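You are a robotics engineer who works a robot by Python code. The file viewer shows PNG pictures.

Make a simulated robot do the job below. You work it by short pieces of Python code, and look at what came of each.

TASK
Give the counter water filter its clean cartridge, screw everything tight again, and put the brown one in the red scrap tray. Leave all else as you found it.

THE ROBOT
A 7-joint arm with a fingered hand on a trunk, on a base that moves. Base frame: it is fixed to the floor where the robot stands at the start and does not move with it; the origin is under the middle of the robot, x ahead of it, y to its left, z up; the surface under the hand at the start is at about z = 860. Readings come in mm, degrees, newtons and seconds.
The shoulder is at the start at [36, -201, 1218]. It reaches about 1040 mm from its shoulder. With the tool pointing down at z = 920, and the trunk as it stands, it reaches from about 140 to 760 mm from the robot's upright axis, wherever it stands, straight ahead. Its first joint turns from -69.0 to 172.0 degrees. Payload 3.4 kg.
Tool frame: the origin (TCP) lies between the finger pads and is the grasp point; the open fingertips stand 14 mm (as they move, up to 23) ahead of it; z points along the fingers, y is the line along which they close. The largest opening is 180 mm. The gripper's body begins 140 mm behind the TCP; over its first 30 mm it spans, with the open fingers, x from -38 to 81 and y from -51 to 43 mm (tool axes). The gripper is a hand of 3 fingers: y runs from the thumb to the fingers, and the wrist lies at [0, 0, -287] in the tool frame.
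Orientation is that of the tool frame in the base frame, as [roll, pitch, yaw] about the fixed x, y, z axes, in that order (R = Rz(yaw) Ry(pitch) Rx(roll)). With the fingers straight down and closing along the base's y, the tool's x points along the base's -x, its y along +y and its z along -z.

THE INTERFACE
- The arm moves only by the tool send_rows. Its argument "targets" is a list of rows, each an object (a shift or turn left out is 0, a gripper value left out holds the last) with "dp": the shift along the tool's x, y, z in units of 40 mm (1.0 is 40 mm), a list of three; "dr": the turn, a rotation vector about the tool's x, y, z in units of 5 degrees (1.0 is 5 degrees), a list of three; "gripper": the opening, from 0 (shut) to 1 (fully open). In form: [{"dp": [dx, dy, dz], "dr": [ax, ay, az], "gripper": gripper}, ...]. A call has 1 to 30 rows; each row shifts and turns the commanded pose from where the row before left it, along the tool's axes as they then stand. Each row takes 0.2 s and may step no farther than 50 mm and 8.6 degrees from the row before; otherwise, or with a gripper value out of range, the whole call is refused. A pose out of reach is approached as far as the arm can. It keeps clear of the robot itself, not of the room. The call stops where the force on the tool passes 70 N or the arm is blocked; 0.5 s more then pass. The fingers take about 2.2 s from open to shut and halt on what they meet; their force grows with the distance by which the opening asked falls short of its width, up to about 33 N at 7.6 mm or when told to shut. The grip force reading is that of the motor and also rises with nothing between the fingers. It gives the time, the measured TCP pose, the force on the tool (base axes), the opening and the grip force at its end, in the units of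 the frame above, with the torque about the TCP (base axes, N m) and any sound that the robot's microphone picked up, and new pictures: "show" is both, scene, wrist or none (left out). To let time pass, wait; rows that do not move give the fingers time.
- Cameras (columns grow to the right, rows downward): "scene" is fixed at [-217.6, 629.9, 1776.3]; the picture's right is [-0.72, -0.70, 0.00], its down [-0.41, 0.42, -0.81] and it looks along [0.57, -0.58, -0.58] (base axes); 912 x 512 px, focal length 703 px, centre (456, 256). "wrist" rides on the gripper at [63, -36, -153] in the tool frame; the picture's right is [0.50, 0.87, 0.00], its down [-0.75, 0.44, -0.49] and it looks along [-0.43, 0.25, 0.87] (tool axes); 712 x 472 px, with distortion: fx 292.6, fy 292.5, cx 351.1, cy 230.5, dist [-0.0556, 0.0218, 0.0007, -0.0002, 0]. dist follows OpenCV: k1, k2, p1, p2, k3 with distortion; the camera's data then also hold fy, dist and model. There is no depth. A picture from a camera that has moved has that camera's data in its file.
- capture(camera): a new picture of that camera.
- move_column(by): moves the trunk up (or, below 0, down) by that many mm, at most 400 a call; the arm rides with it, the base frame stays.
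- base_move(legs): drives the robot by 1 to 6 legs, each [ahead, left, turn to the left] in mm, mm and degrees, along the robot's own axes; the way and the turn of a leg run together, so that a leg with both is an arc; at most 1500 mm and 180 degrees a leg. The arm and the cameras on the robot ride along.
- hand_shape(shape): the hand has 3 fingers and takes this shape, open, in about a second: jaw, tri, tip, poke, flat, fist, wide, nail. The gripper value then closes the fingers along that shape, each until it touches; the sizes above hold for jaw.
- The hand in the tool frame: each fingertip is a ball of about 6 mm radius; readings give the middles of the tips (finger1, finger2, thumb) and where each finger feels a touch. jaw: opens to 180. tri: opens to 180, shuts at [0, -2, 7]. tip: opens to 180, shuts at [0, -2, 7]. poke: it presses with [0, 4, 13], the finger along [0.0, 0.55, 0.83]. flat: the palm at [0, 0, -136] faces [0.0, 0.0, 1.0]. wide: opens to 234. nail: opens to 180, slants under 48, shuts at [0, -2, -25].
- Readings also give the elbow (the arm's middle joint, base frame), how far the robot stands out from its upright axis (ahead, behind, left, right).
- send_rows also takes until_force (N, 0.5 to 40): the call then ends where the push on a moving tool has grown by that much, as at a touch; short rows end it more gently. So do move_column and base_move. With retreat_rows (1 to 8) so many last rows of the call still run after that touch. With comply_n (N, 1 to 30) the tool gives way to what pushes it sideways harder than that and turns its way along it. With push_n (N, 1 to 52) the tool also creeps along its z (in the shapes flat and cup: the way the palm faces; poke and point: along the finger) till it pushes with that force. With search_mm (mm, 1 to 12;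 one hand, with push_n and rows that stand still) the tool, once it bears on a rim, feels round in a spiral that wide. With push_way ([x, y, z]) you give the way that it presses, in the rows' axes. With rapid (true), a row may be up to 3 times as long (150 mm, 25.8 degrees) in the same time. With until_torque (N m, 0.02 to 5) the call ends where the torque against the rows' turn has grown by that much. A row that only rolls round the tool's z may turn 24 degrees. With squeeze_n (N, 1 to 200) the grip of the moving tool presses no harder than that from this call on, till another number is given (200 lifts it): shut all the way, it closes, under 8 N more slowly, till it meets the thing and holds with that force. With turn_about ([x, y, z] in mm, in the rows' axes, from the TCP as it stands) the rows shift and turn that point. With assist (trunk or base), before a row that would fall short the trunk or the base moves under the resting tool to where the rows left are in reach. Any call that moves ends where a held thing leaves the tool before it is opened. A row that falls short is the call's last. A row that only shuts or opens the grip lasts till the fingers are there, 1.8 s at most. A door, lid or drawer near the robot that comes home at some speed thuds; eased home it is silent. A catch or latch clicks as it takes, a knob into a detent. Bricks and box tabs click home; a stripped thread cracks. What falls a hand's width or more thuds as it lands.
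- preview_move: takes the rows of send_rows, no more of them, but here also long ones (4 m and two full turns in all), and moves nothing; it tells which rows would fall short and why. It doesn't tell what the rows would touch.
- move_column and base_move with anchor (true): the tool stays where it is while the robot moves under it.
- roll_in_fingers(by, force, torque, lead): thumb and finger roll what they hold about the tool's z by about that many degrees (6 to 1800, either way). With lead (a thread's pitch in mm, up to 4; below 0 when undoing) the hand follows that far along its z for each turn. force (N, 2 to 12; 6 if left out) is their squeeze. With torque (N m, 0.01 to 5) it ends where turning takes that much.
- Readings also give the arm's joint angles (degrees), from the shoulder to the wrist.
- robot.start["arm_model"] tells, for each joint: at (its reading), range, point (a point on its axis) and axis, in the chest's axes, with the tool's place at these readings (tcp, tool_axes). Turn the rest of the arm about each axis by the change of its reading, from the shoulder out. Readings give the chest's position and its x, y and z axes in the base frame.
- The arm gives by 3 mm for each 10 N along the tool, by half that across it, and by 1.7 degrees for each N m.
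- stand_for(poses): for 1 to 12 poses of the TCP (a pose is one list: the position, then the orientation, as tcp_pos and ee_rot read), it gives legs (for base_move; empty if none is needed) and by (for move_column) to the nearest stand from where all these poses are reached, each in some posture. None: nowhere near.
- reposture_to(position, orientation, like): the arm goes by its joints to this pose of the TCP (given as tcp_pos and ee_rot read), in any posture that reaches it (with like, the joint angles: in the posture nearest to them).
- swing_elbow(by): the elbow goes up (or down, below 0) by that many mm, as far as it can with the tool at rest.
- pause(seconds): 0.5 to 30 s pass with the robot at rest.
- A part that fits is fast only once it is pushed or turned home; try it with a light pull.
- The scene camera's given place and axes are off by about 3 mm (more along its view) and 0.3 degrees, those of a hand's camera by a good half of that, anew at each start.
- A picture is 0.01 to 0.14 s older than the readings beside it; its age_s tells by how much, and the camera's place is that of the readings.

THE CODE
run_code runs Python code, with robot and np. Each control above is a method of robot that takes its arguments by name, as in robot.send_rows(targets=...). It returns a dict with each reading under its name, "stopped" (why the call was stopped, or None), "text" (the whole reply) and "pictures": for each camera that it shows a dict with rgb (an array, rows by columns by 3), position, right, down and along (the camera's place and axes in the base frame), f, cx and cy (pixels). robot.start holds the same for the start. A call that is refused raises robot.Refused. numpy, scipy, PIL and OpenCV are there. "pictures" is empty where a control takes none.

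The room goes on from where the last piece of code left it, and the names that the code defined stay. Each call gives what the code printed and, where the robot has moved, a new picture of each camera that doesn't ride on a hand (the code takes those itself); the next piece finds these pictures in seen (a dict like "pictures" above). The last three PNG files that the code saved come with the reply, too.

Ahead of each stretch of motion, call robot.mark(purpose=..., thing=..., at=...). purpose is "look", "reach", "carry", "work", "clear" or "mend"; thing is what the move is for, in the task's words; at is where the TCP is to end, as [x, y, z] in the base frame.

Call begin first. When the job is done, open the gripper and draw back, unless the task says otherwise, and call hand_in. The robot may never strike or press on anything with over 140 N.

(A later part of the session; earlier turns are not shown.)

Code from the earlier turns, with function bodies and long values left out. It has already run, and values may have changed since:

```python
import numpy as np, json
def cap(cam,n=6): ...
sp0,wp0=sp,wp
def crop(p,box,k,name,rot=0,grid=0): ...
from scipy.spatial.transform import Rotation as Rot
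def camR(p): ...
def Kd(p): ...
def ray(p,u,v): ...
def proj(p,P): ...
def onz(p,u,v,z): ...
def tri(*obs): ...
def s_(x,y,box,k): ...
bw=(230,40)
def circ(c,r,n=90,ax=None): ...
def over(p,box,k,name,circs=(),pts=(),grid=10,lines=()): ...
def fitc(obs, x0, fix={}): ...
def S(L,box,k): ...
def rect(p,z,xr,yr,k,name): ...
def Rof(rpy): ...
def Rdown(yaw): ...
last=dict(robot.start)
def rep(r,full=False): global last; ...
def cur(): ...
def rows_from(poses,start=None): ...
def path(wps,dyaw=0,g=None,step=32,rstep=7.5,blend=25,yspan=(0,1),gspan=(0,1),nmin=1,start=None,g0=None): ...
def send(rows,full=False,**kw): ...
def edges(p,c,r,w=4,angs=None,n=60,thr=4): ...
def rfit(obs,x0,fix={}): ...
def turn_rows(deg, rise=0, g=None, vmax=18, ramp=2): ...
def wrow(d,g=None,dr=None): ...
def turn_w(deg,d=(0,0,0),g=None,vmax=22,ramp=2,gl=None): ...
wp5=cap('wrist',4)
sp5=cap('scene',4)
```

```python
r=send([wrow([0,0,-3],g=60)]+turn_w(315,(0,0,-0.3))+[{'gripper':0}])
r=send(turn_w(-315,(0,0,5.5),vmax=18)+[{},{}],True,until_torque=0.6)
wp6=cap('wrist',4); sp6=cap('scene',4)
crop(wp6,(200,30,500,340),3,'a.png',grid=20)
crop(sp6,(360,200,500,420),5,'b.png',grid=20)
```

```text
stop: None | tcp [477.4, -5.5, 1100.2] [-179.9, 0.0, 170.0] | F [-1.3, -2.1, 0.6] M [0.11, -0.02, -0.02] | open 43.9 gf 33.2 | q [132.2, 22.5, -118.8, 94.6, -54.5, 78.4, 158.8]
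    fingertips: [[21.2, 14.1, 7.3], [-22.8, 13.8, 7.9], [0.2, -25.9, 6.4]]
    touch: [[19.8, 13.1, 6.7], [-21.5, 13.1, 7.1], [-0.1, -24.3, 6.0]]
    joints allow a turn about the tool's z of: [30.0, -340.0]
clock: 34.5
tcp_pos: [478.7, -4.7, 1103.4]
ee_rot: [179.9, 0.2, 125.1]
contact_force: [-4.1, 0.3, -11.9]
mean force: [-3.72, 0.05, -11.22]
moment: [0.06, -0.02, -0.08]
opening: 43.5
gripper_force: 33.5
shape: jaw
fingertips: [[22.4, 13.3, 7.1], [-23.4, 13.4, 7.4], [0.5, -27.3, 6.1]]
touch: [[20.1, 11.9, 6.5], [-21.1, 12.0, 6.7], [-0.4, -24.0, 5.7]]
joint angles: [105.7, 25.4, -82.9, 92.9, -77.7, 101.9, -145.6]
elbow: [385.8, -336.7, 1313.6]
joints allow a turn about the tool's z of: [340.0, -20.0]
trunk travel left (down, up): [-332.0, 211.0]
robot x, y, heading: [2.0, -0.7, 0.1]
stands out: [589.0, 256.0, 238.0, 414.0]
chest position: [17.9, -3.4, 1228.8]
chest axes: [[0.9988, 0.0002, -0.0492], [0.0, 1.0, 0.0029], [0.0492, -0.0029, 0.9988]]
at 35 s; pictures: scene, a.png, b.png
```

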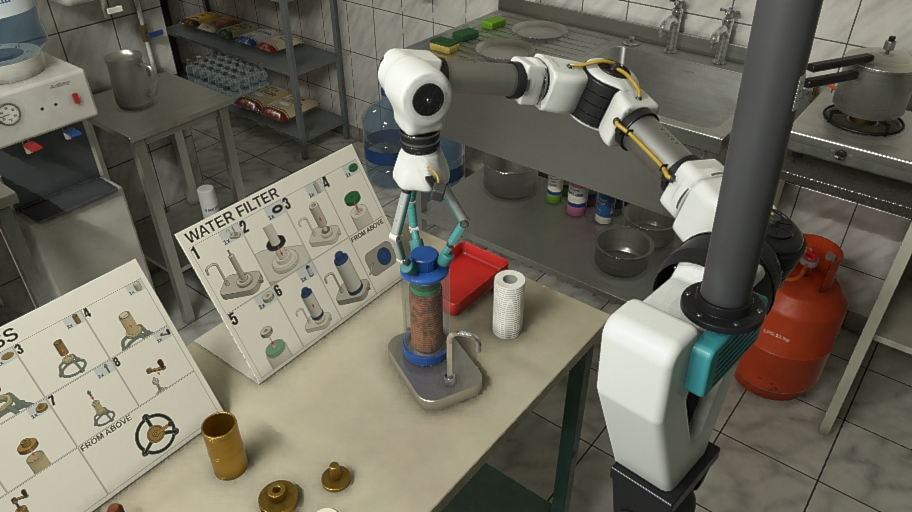

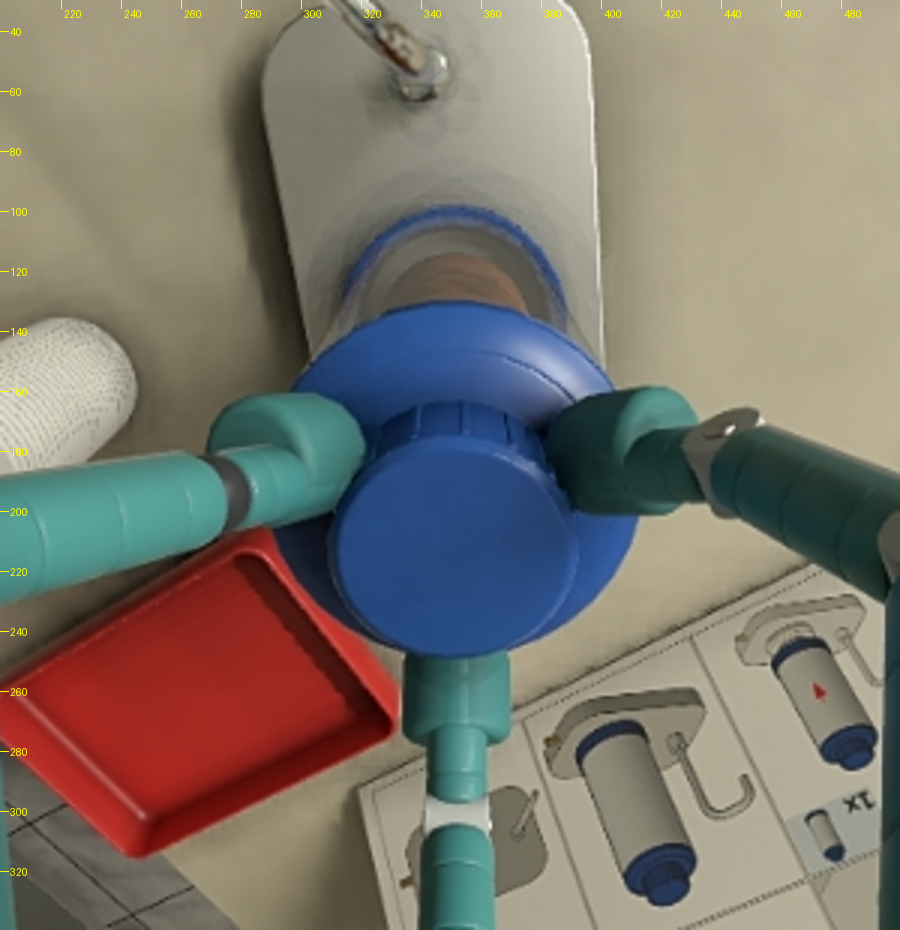

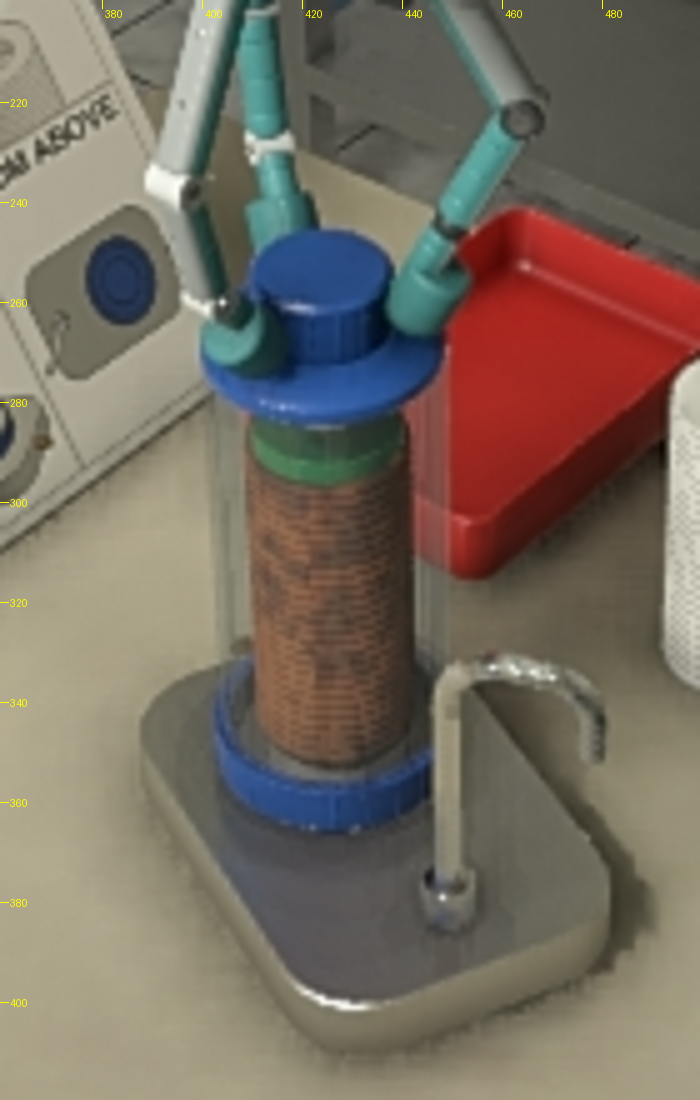

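```python
r=send([wrow([0,0,-2.5],g=60)]+turn_w(315,(0,0,0))+[{'gripper':0}])
r=send(turn_w(-315,(0,0,5.0),vmax=18)+[{},{}],True,until_torque=0.6)
wp7=cap('wrist',4); sp7=cap('scene',4)
crop(wp7,(200,30,500,340),3,'a.png',grid=20)
crop(sp7,(360,200,500,420),5,'b.png',grid=20)
```

```text
stop: None | tcp [478.5, -5.8, 1104.7] [-179.8, 0.0, 170.0] | F [-1.7, -1.7, 0.2] M [0.11, 0.03, -0.04] | open 44.4 gf 32.8 | q [132.0, 22.5, -118.0, 94.2, -54.9, 79.3, 159.2]
    fingertips: [[23.3, 13.9, 6.4], [-21.4, 14.3, 6.6], [-0.2, -26.1, 5.9]]
    touch: [[19.9, 13.1, 5.4], [-20.0, 12.1, 6.5], [0.5, -24.5, 5.5]]
    joints allow a turn about the tool's z of: [30.0, -340.0]
clock: 44.6
tcp_pos: [478.3, -5.0, 1112.1]
ee_rot: [179.7, 0.3, 125.1]
contact_force: [-0.7, -0.7, 1.0]
mean force: [-0.41, -0.4, 0.92]
moment: [-0.05, -0.03, -0.01]
opening: 45.1
gripper_force: 32.0
shape: jaw
fingertips: [[13.1, 13.2, 4.8], [-28.8, 15.9, 7.4], [0.3, -27.4, 6.4]]
touch: [[10.4, 12.1, 3.8], [-25.9, 13.8, 7.1], [-1.4, -24.5, 5.6]]
joint angles: [106.6, 25.2, -82.8, 92.4, -77.3, 102.5, -145.8]
elbow: [385.0, -336.2, 1316.7]
joints allow a turn about the tool's z of: [340.0, -20.0]
trunk travel left (down, up): [-332.0, 211.0]
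robot x, y, heading: [2.0, -0.7, 0.1]
stands out: [588.0, 256.0, 238.0, 413.0]
chest position: [18.7, -4.1, 1228.1]
chest axes: [[0.9988, 0.0001, -0.049], [0.0, 1.0, 0.0029], [0.049, -0.0029, 0.9988]]
at 45 s; pictures: scene, a.png, b.png
```

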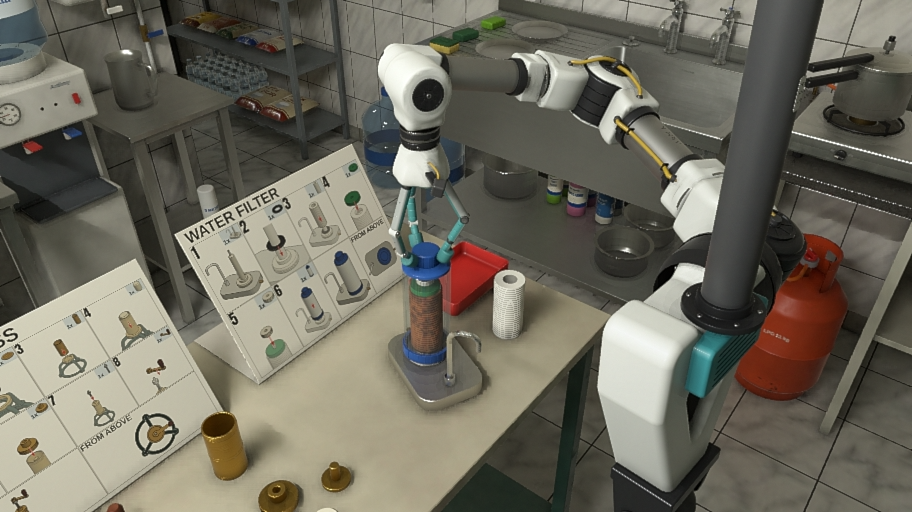

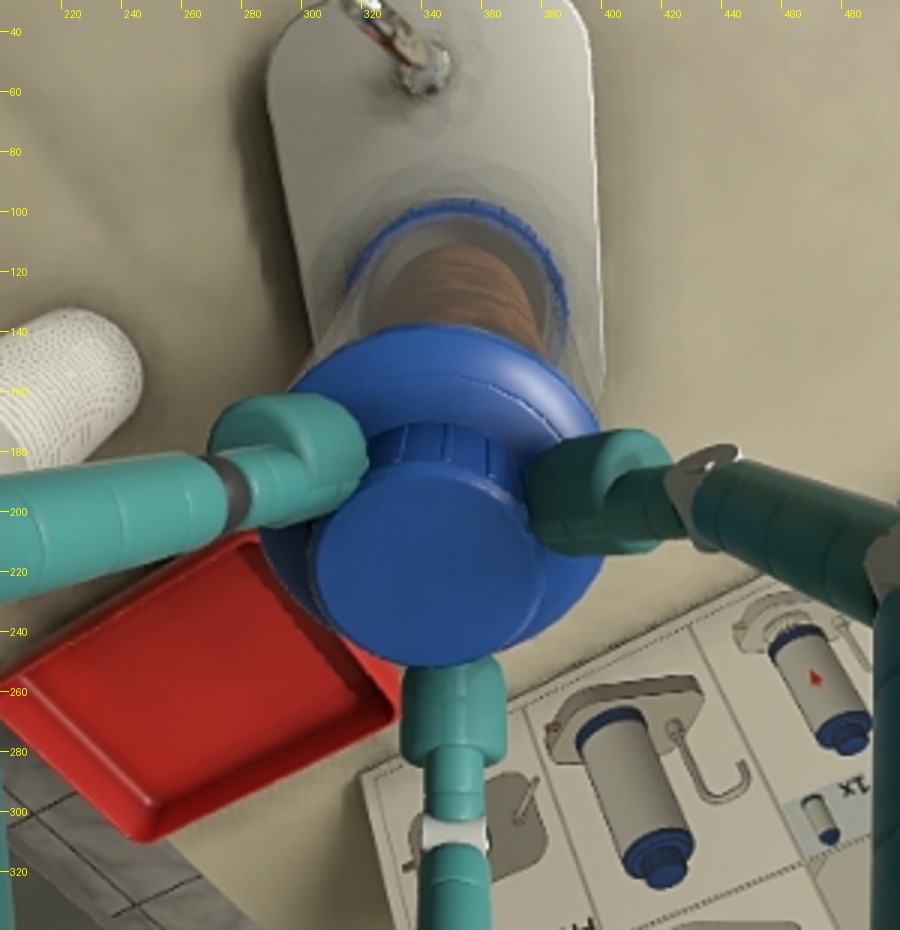

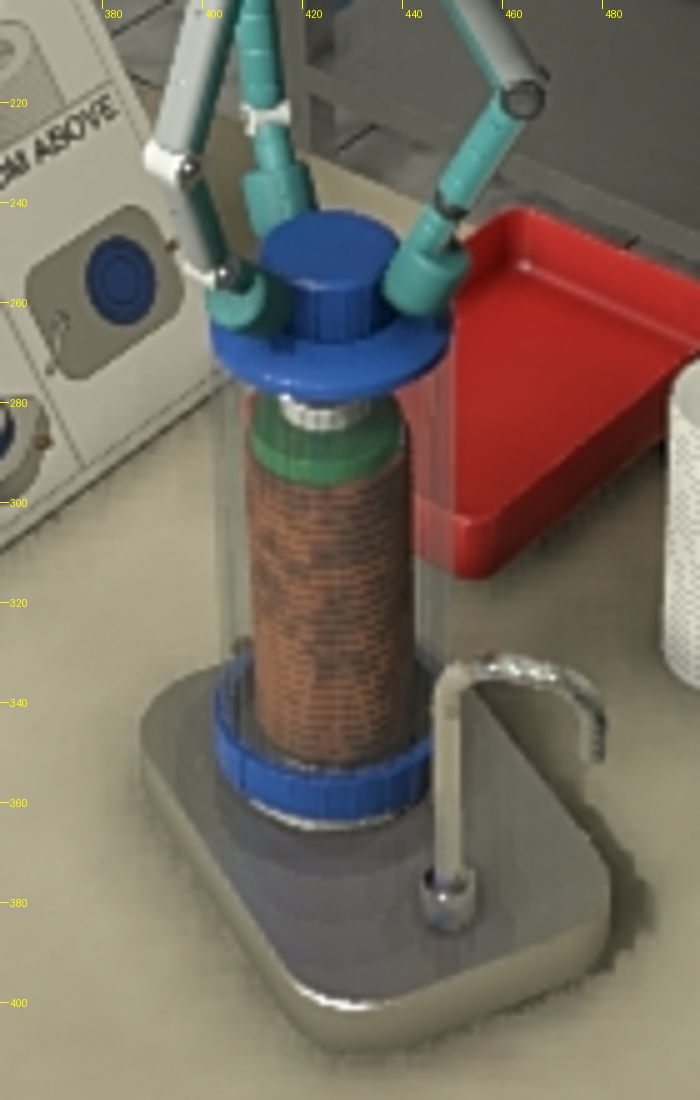

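```python
def tipc():
    T=np.array(last['fingertips']); A=2*(T[1:,:2]-T[0,:2]); b=(T[1:,:2]**2).sum(1)-(T[0,:2]**2).sum()
    c=np.linalg.solve(A,b); return c,np.linalg.norm(T[0,:2]-c)
robot.mark(purpose='carry',thing='filter housing',at=[560,175,1069])
r=send([{'gripper':39/180},wrow([0,0,2]),wrow([0,0,4]),wrow([0,0,6]),wrow([0,0,6])],True,until_force=10)
print(tipc())
wp8=cap('wrist',4); sp8=cap('scene',4)
crop(wp8,(200,30,500,340),3,'a.png',grid=20)
crop(sp8,(360,200,500,420),5,'b.png',grid=20)
```

```text
clock: 46.4
tcp_pos: [479.2, -5.1, 1127.6]
ee_rot: [179.8, 0.3, 125.0]
contact_force: [-0.2, -0.7, -2.9]
moment: [0.04, 0.03, 0.01]
opening: 44.9
gripper_force: 26.2
shape: jaw
fingertips: [[15.3, 13.7, 5.2], [-26.9, 16.3, 7.4], [0.3, -27.4, 6.4]]
touch: [[12.1, 11.0, 4.9], [-25.7, 14.7, 6.9], [-1.0, -25.2, 5.8]]
joint angles: [107.8, 24.8, -82.0, 91.1, -76.2, 103.8, -146.1]
elbow: [381.4, -333.7, 1329.1]
joints allow a turn about the tool's z of: [350.0, -20.0]
trunk travel left (down, up): [-332.0, 211.0]
robot x, y, heading: [2.0, -0.7, 0.1]
stands out: [589.0, 256.0, 238.0, 411.0]
chest position: [19.0, -3.0, 1227.1]
chest axes: [[0.9988, 0.0001, -0.0495], [0.0, 1.0, 0.0029], [0.0495, -0.0029, 0.9988]]
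(array([-6.82, -1.52]), np.float64(26.8455796905472))
at 46 s; pictures: scene, a.png, b.png
```

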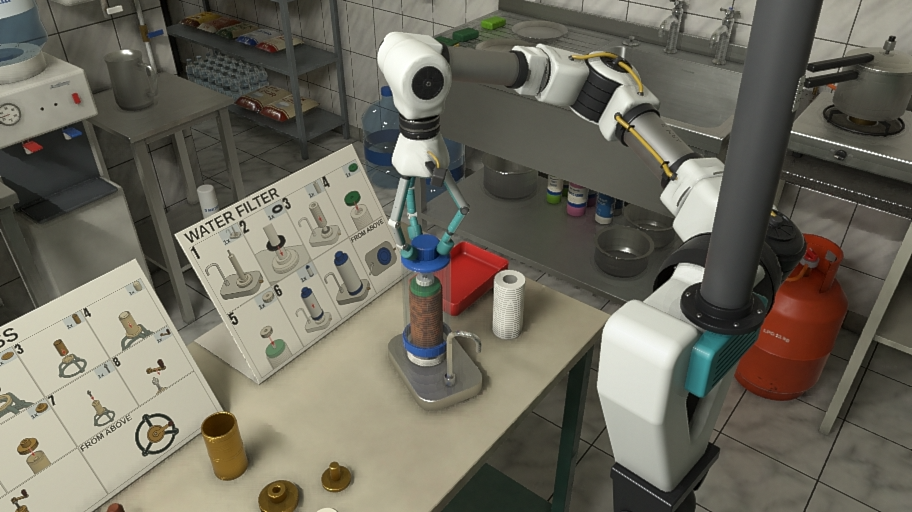

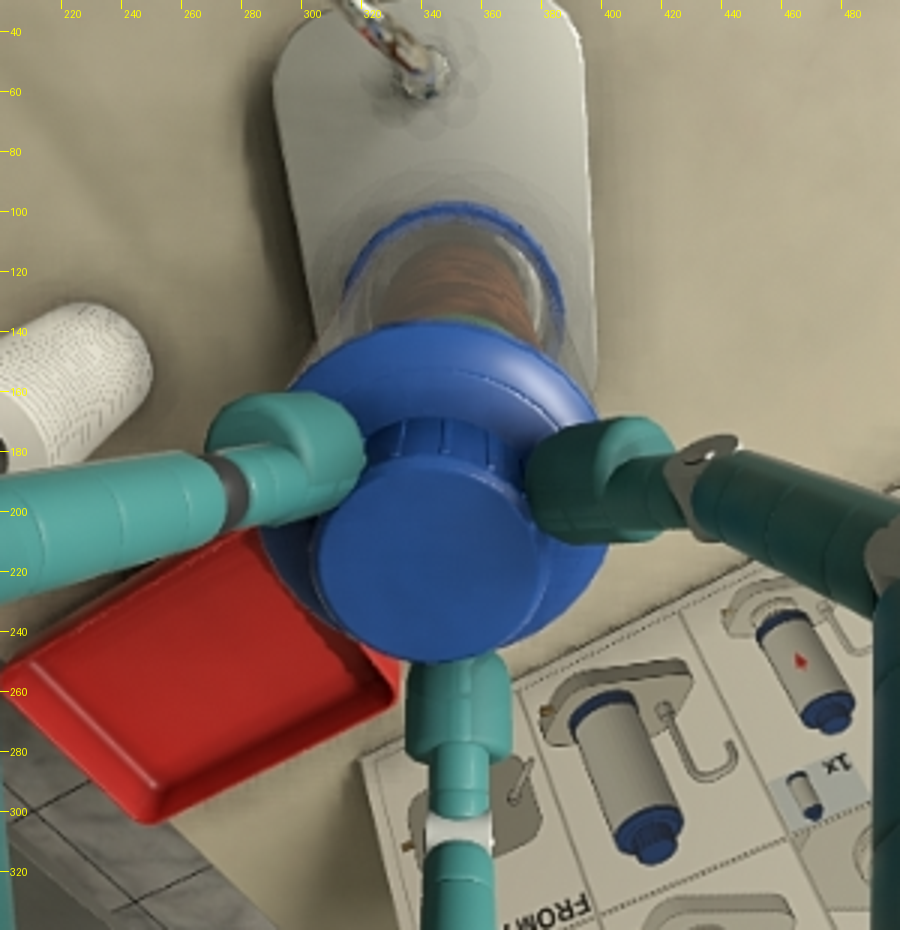

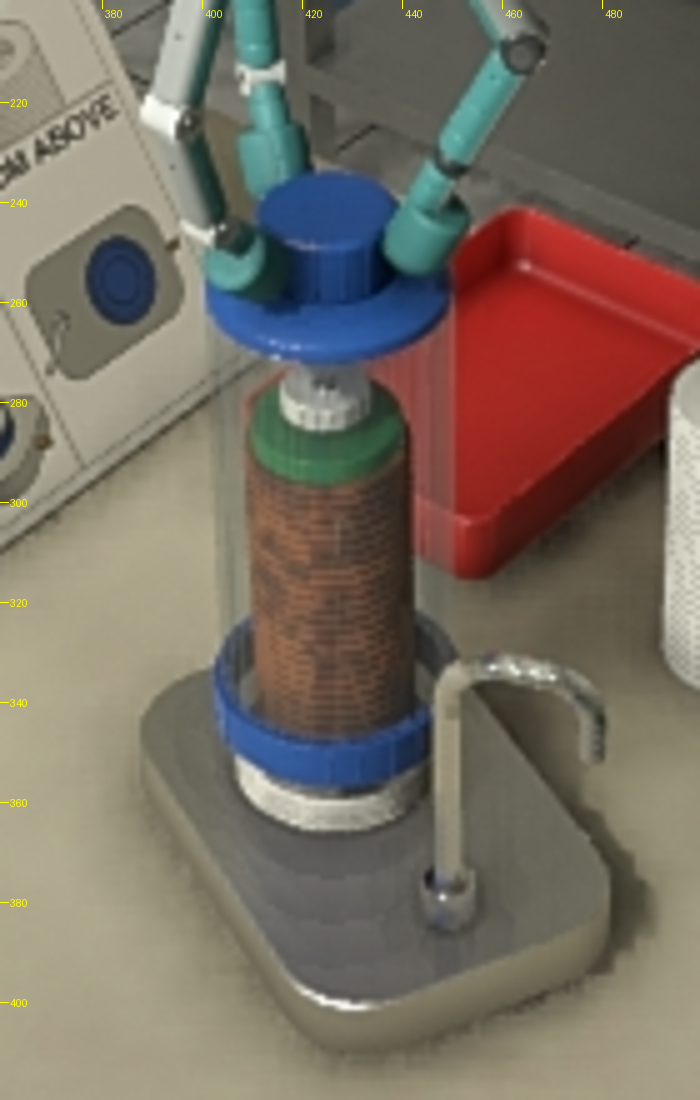

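```python
rows=path([(478.5,-2.5,1160),(478.5,-2.5,1310),(570,185,1310),(570,185,1082)],dyaw=-55,yspan=(0.3,0.75),step=36,blend=30)
print(len(rows)); print(robot.preview_move(targets=rows[:30])['text'])
```

```text
22
would fall short: row 13 (row 13: joint 2, 6 at its end (1 is at the shoulder); short by 7.0 mm and 1.0 degrees; another posture of the arm reaches the last pose; with assist the robot looks for a place from which the rows are in reach)
fingertips at the last pose, as now bent (base frame): [[587.0, 195.0, 1077.0], [576.0, 155.0, 1075.0], [545.0, 195.0, 1076.0]]
at 46 s; pictures: scene
```

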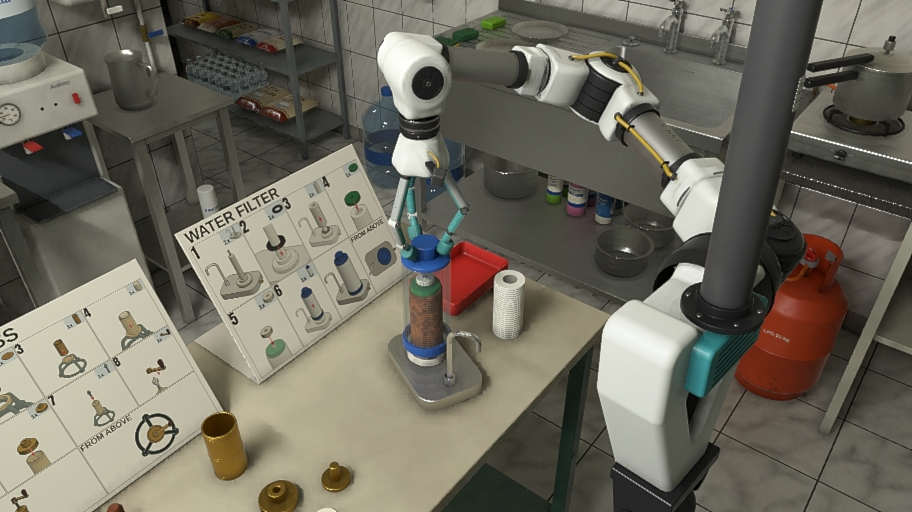

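```python
rows=path([(478.5,-2.5,1160),(478.5,-2.5,1308),(515,75,1302),(562,180,1200),(562,180,1080)],dyaw=-55,yspan=(0.3,0.8),step=36,blend=25)
pv=robot.preview_move(targets=rows)['text']; print(len(rows),pv)
if pv.startswith('every'):
    r=send(rows)
    sp9=cap('scene',3); wp9=cap('wrist',3)
    crop(sp9,(240,220,520,460),4,'a.png',grid=20); crop(wp9,(0,0,712,472),1.6,'b.png',grid=50)
```

```text
19 every row is in reach
fingertips at the last pose, as now bent (base frame): [[579.0, 190.0, 1075.0], [568.0, 150.0, 1073.0], [537.0, 190.0, 1074.0]]
stop: None | tcp [562.9, 180.5, 1081.1] [179.8, 0.3, 70.1] | F [0.1, -0.3, -2.8] M [-0.02, -0.01, -0.01] | open 44.5 gf 24.4 | q [115.6, -5.7, -106.0, 53.4, -61.6, 89.9, -104.2]
    fingertips: [[16.9, 12.3, 6.0], [-27.2, 15.1, 7.2], [0.0, -28.7, 5.4]]
    touch: [[13.1, 10.2, 6.3], [-24.7, 14.1, 6.6], [-1.1, -24.9, 5.4]]
    joints allow a turn about the tool's z of: [290.0, -70.0]
at 51 s; pictures: scene, a.png, b.png
```

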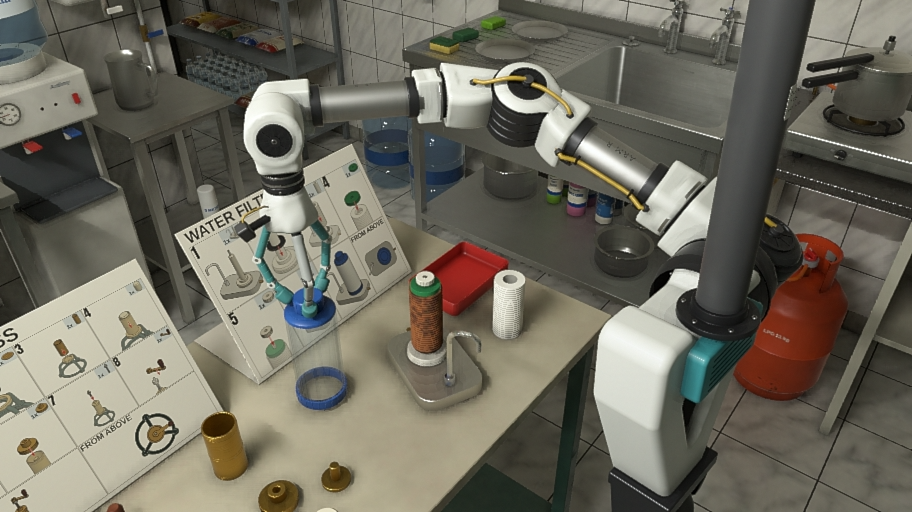

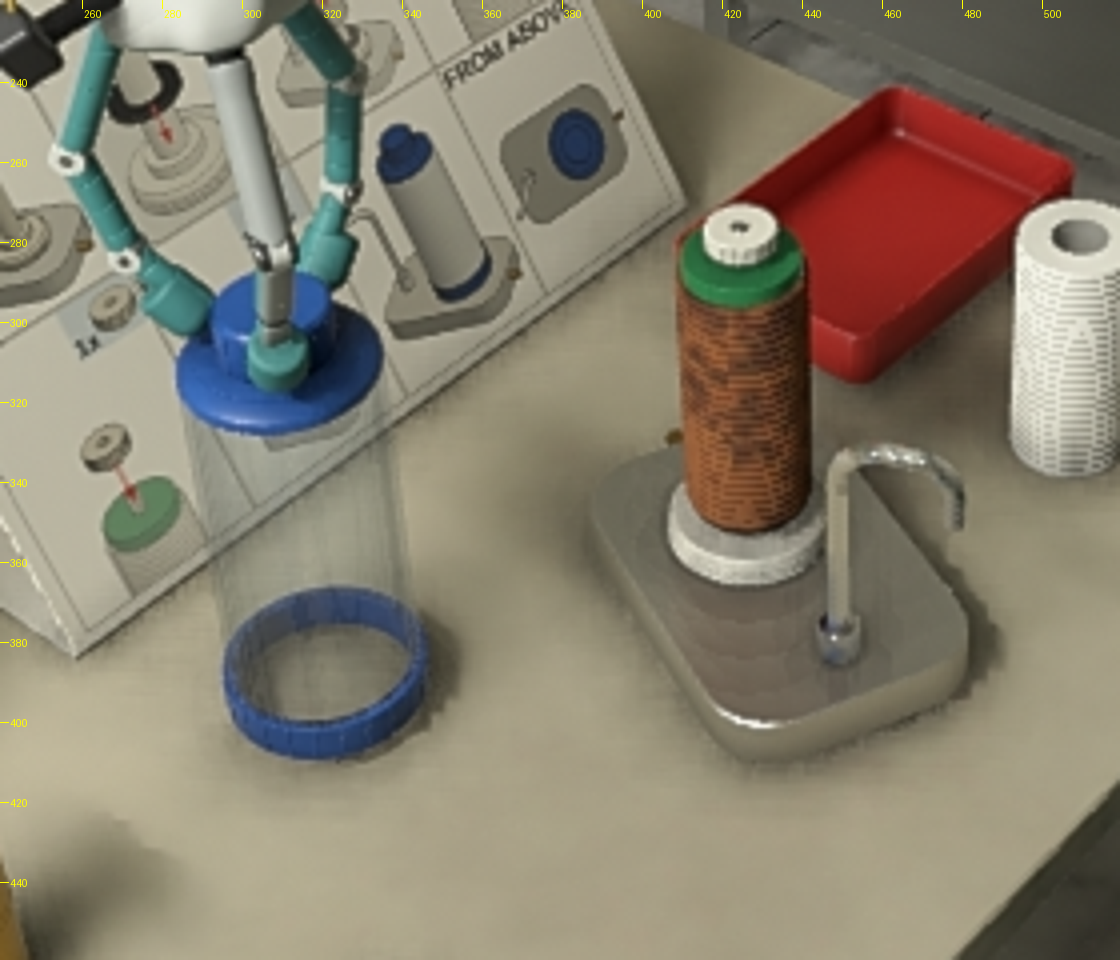

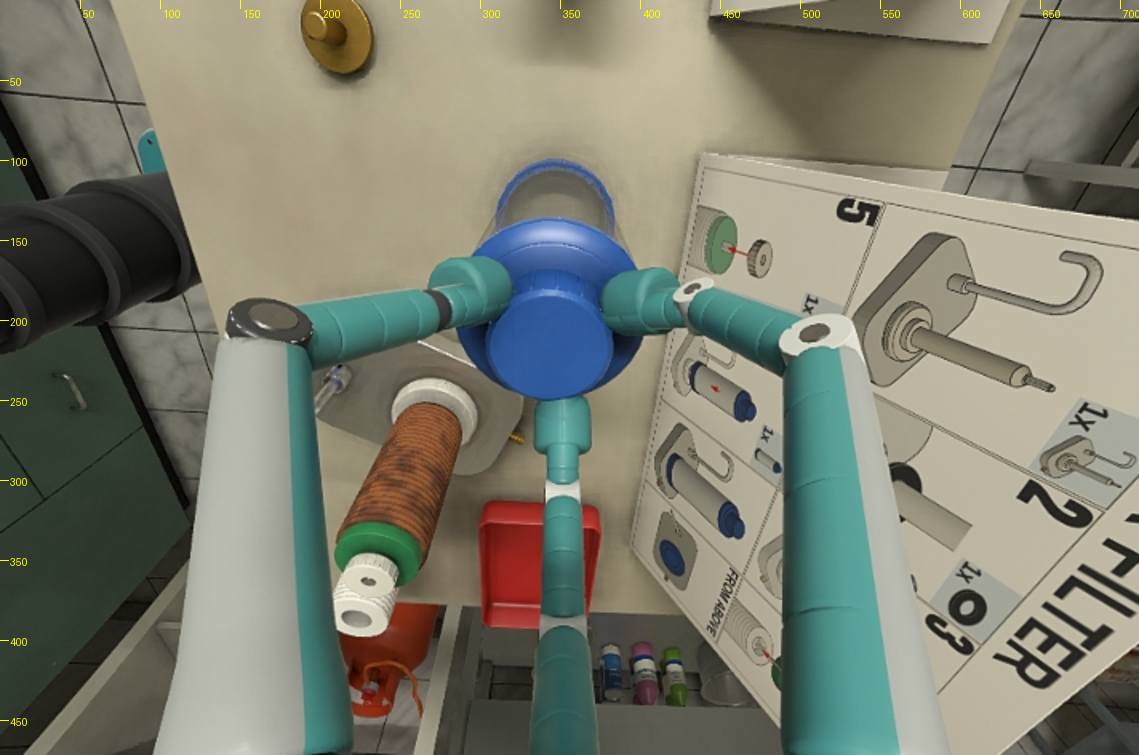

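```python
r=send([wrow([0,0,-4]),wrow([0,0,-3])]+[wrow([0,0,-2])]*7,True,until_force=4)
crop(sp9,(400,260,455,310),16,'a.png',grid=5); crop(wp9,(195,310,285,405),10,'b.png',grid=5)
```

```text
clock: 52.3
tcp_pos: [561.7, 180.7, 1074.8]
ee_rot: [179.9, 0.3, 70.1]
contact_force: [-0.5, 0.6, -1.4]
moment: [-0.02, -0.02, -0.02]
opening: 45.3
gripper_force: 25.6
shape: jaw
fingertips: [[16.9, 12.3, 6.0], [-27.2, 15.1, 7.2], [0.0, -28.7, 5.4]]
touch: [[13.3, 10.1, 5.7], [-25.2, 13.3, 8.0], [-0.9, -24.7, 5.5]]
joint angles: [115.1, -5.6, -106.0, 53.8, -61.9, 89.5, -104.0]
elbow: [392.5, -135.0, 1354.6]
joints allow a turn about the tool's z of: [290.0, -70.0]
trunk travel left (down, up): [-326.0, 216.0]
robot x, y, heading: [1.9, -0.7, 0.1]
stands out: [666.0, 256.0, 279.0, 266.0]
chest position: [19.3, -0.3, 1218.6]
chest axes: [[0.9985, 0.0, -0.0554], [0.0, 1.0, 0.0009], [0.0554, -0.0009, 0.9985]]
stopped in row 5: the force on the tool changed by as much as was asked; the commanded pose now lies on the row's line, as far along as the tool got
at 52 s; pictures: scene, a.png, b.png
```

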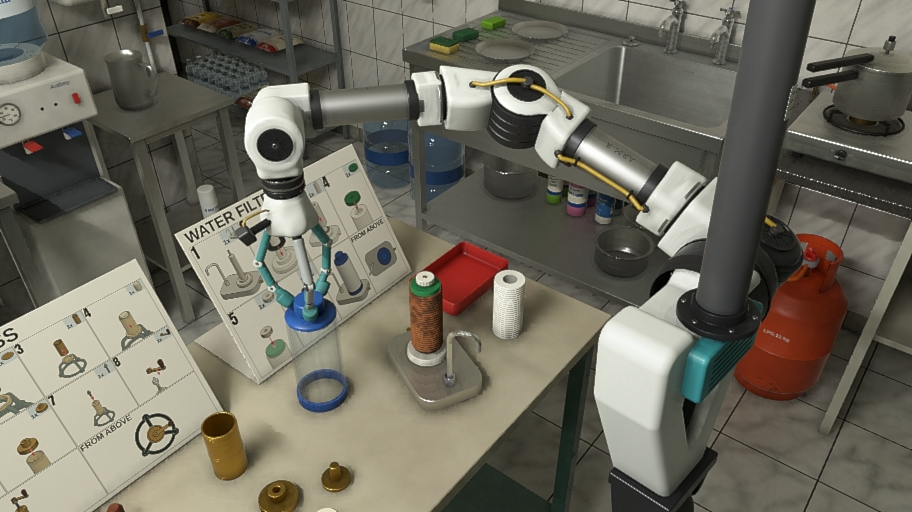

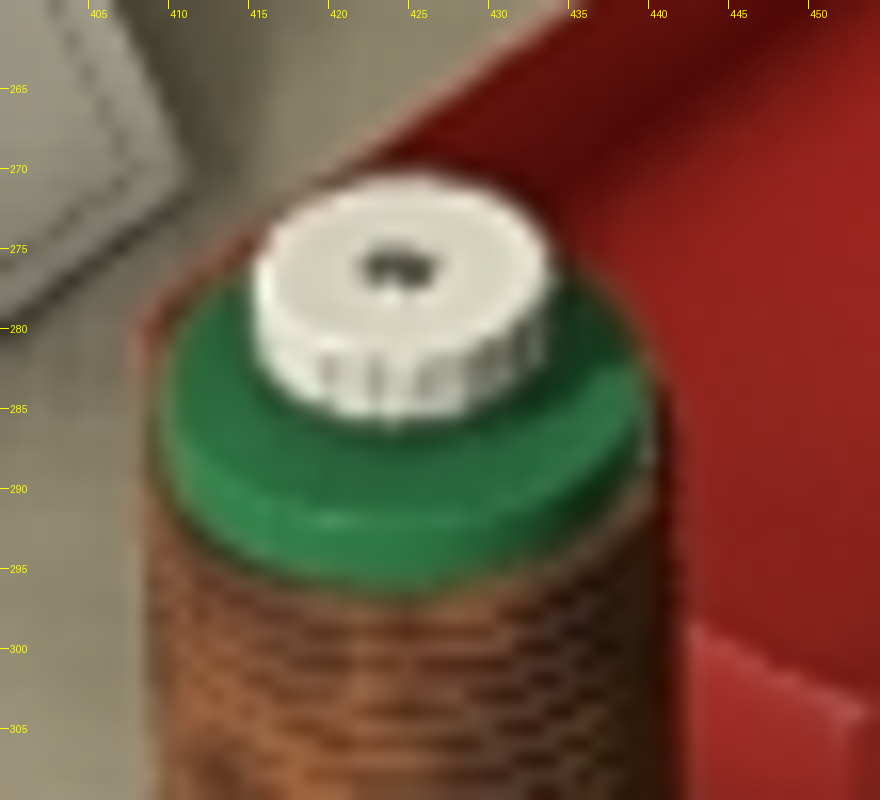

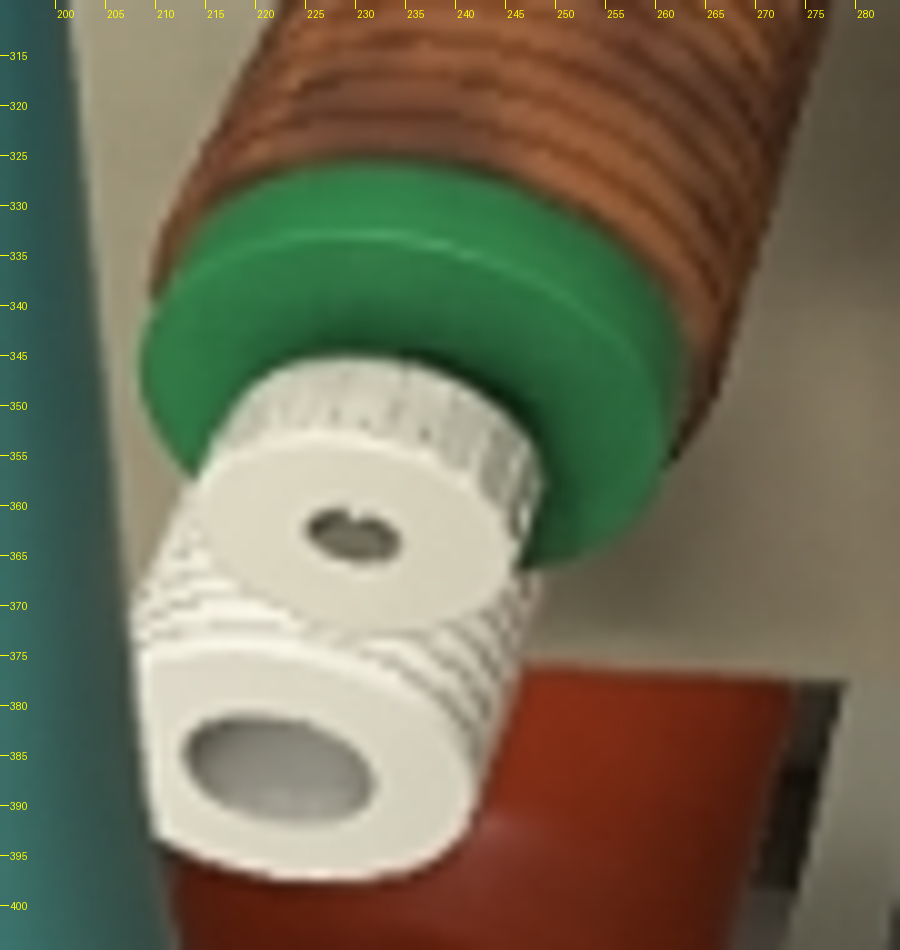

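```python
b1=(400,260);b2=(195,310)
print('nut hole',tri((sp9,*s_(399,268,b1,16)),(wp9,*s_(353,537,b2,10))))
print('clean hole',tri((sp9,*s_(300,243,(480,255),10)),(wp9,*s_(280,769,b2,10))), tri((wp0,*s_(226,194,bw,5)),(wp9,*s_(280,769,b2,10))))
ax=np.array([479,-4.7])
C=[((*ax,1055),15),((*ax,1045),15),((*ax,1045),25.5),((*ax,1037),25.5),((*ax,1037),28.5),((*ax,912),28.5),((*ax,903),36),((*ax,885),36)]
over(sp9,(390,260,465,375),9,'a.png',C,grid=5); over(wp9,(195,225,305,385),7,'b.png',C,grid=10)
```

```text
nut hole (array([ 479.  ,   -8.66, 1057.68]), [0.01, 0.01])
clean hole (array([ 434.84, -181.88,  980.67]), [0.05, 0.05]) (array([ 435.63, -175.62,  983.91]), [0.83, 0.83])
at 52 s; pictures: a.png, b.png
```

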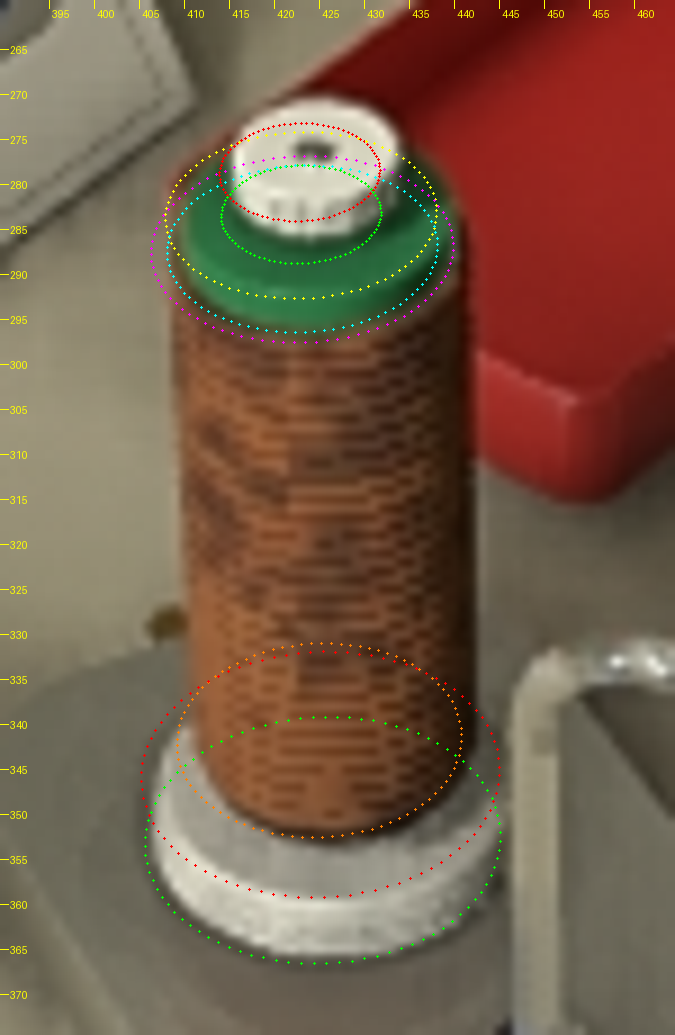

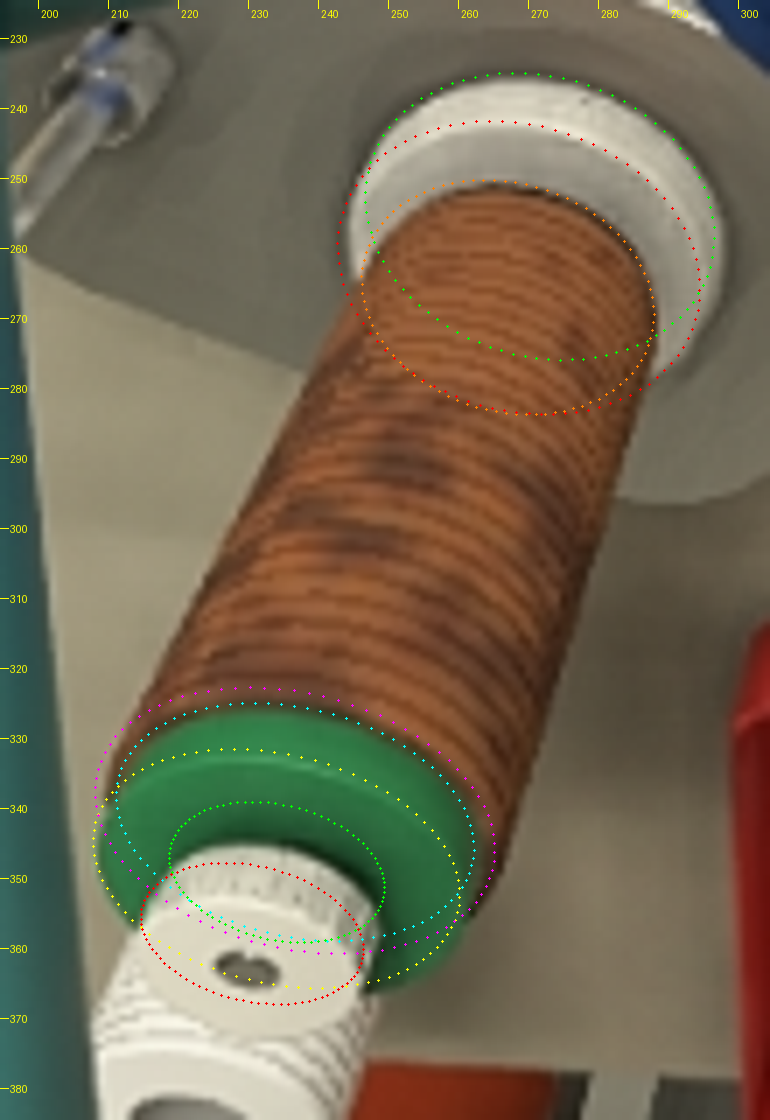

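```python
robot.mark(purpose='clear',thing='filter housing',at=[562,180,1115])
r=rep(robot.hand_shape(shape='tip'),True)
robot.mark(purpose='reach',thing='cartridge nut',at=[479,-4.7,1063])
r=send(path([(561,178,1125),(479,-4.7,1125),(479,-4.7,1095)],g=55,gspan=(0.25,1),blend=25,step=34))
wp10=cap('wrist',4); sp10=cap('scene',3)
C=[((*ax,1061),15),((*ax,1046),25.5),((*ax,1037),28.5)]
over(wp10,(250,90,450,290),5,'a.png',C,grid=10); crop(sp10,(260,200,520,430),4,'b.png',grid=20)
```

```text
clock: 53.2
tcp_pos: [561.8, 180.7, 1074.5]
ee_rot: [179.9, 0.3, 70.1]
contact_force: [-0.1, -0.7, 0.7]
moment: [-0.01, -0.01, 0.03]
opening: 176.6
gripper_force: 0.2
shape: tip
fingertips: [[81.2, 47.5, 7.8], [-80.3, 45.8, 8.2], [-0.1, -95.2, 7.2]]
joint angles: [115.1, -5.7, -106.0, 53.7, -62.0, 89.4, -104.0]
elbow: [389.4, -131.3, 1354.3]
trunk travel left (down, up): [-326.0, 216.0]
robot x, y, heading: [2.0, -0.7, 0.1]
stands out: [666.0, 256.0, 279.0, 267.0]
chest position: [19.2, -0.6, 1218.6]
chest axes: [[0.9985, 0.0001, -0.0552], [0.0, 1.0, 0.0011], [0.0552, -0.0011, 0.9985]]
stop: None | tcp [479.9, -5.5, 1095.7] [-179.7, -0.2, 70.1] | F [-0.1, 0.1, -0.1] M [-0.02, 0.02, -0.01] | open 49.6 gf 0.0 | q [121.4, 25.7, -103.7, 93.9, -64.7, 87.8, -95.5]
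    fingertips: [[23.9, 13.6, 6.2], [-25.0, 13.8, 5.9], [0.0, -27.5, 6.6]]
    joints allow a turn about the tool's z of: [290.0, -80.0]
at 56 s; pictures: scene, a.png, b.png
```

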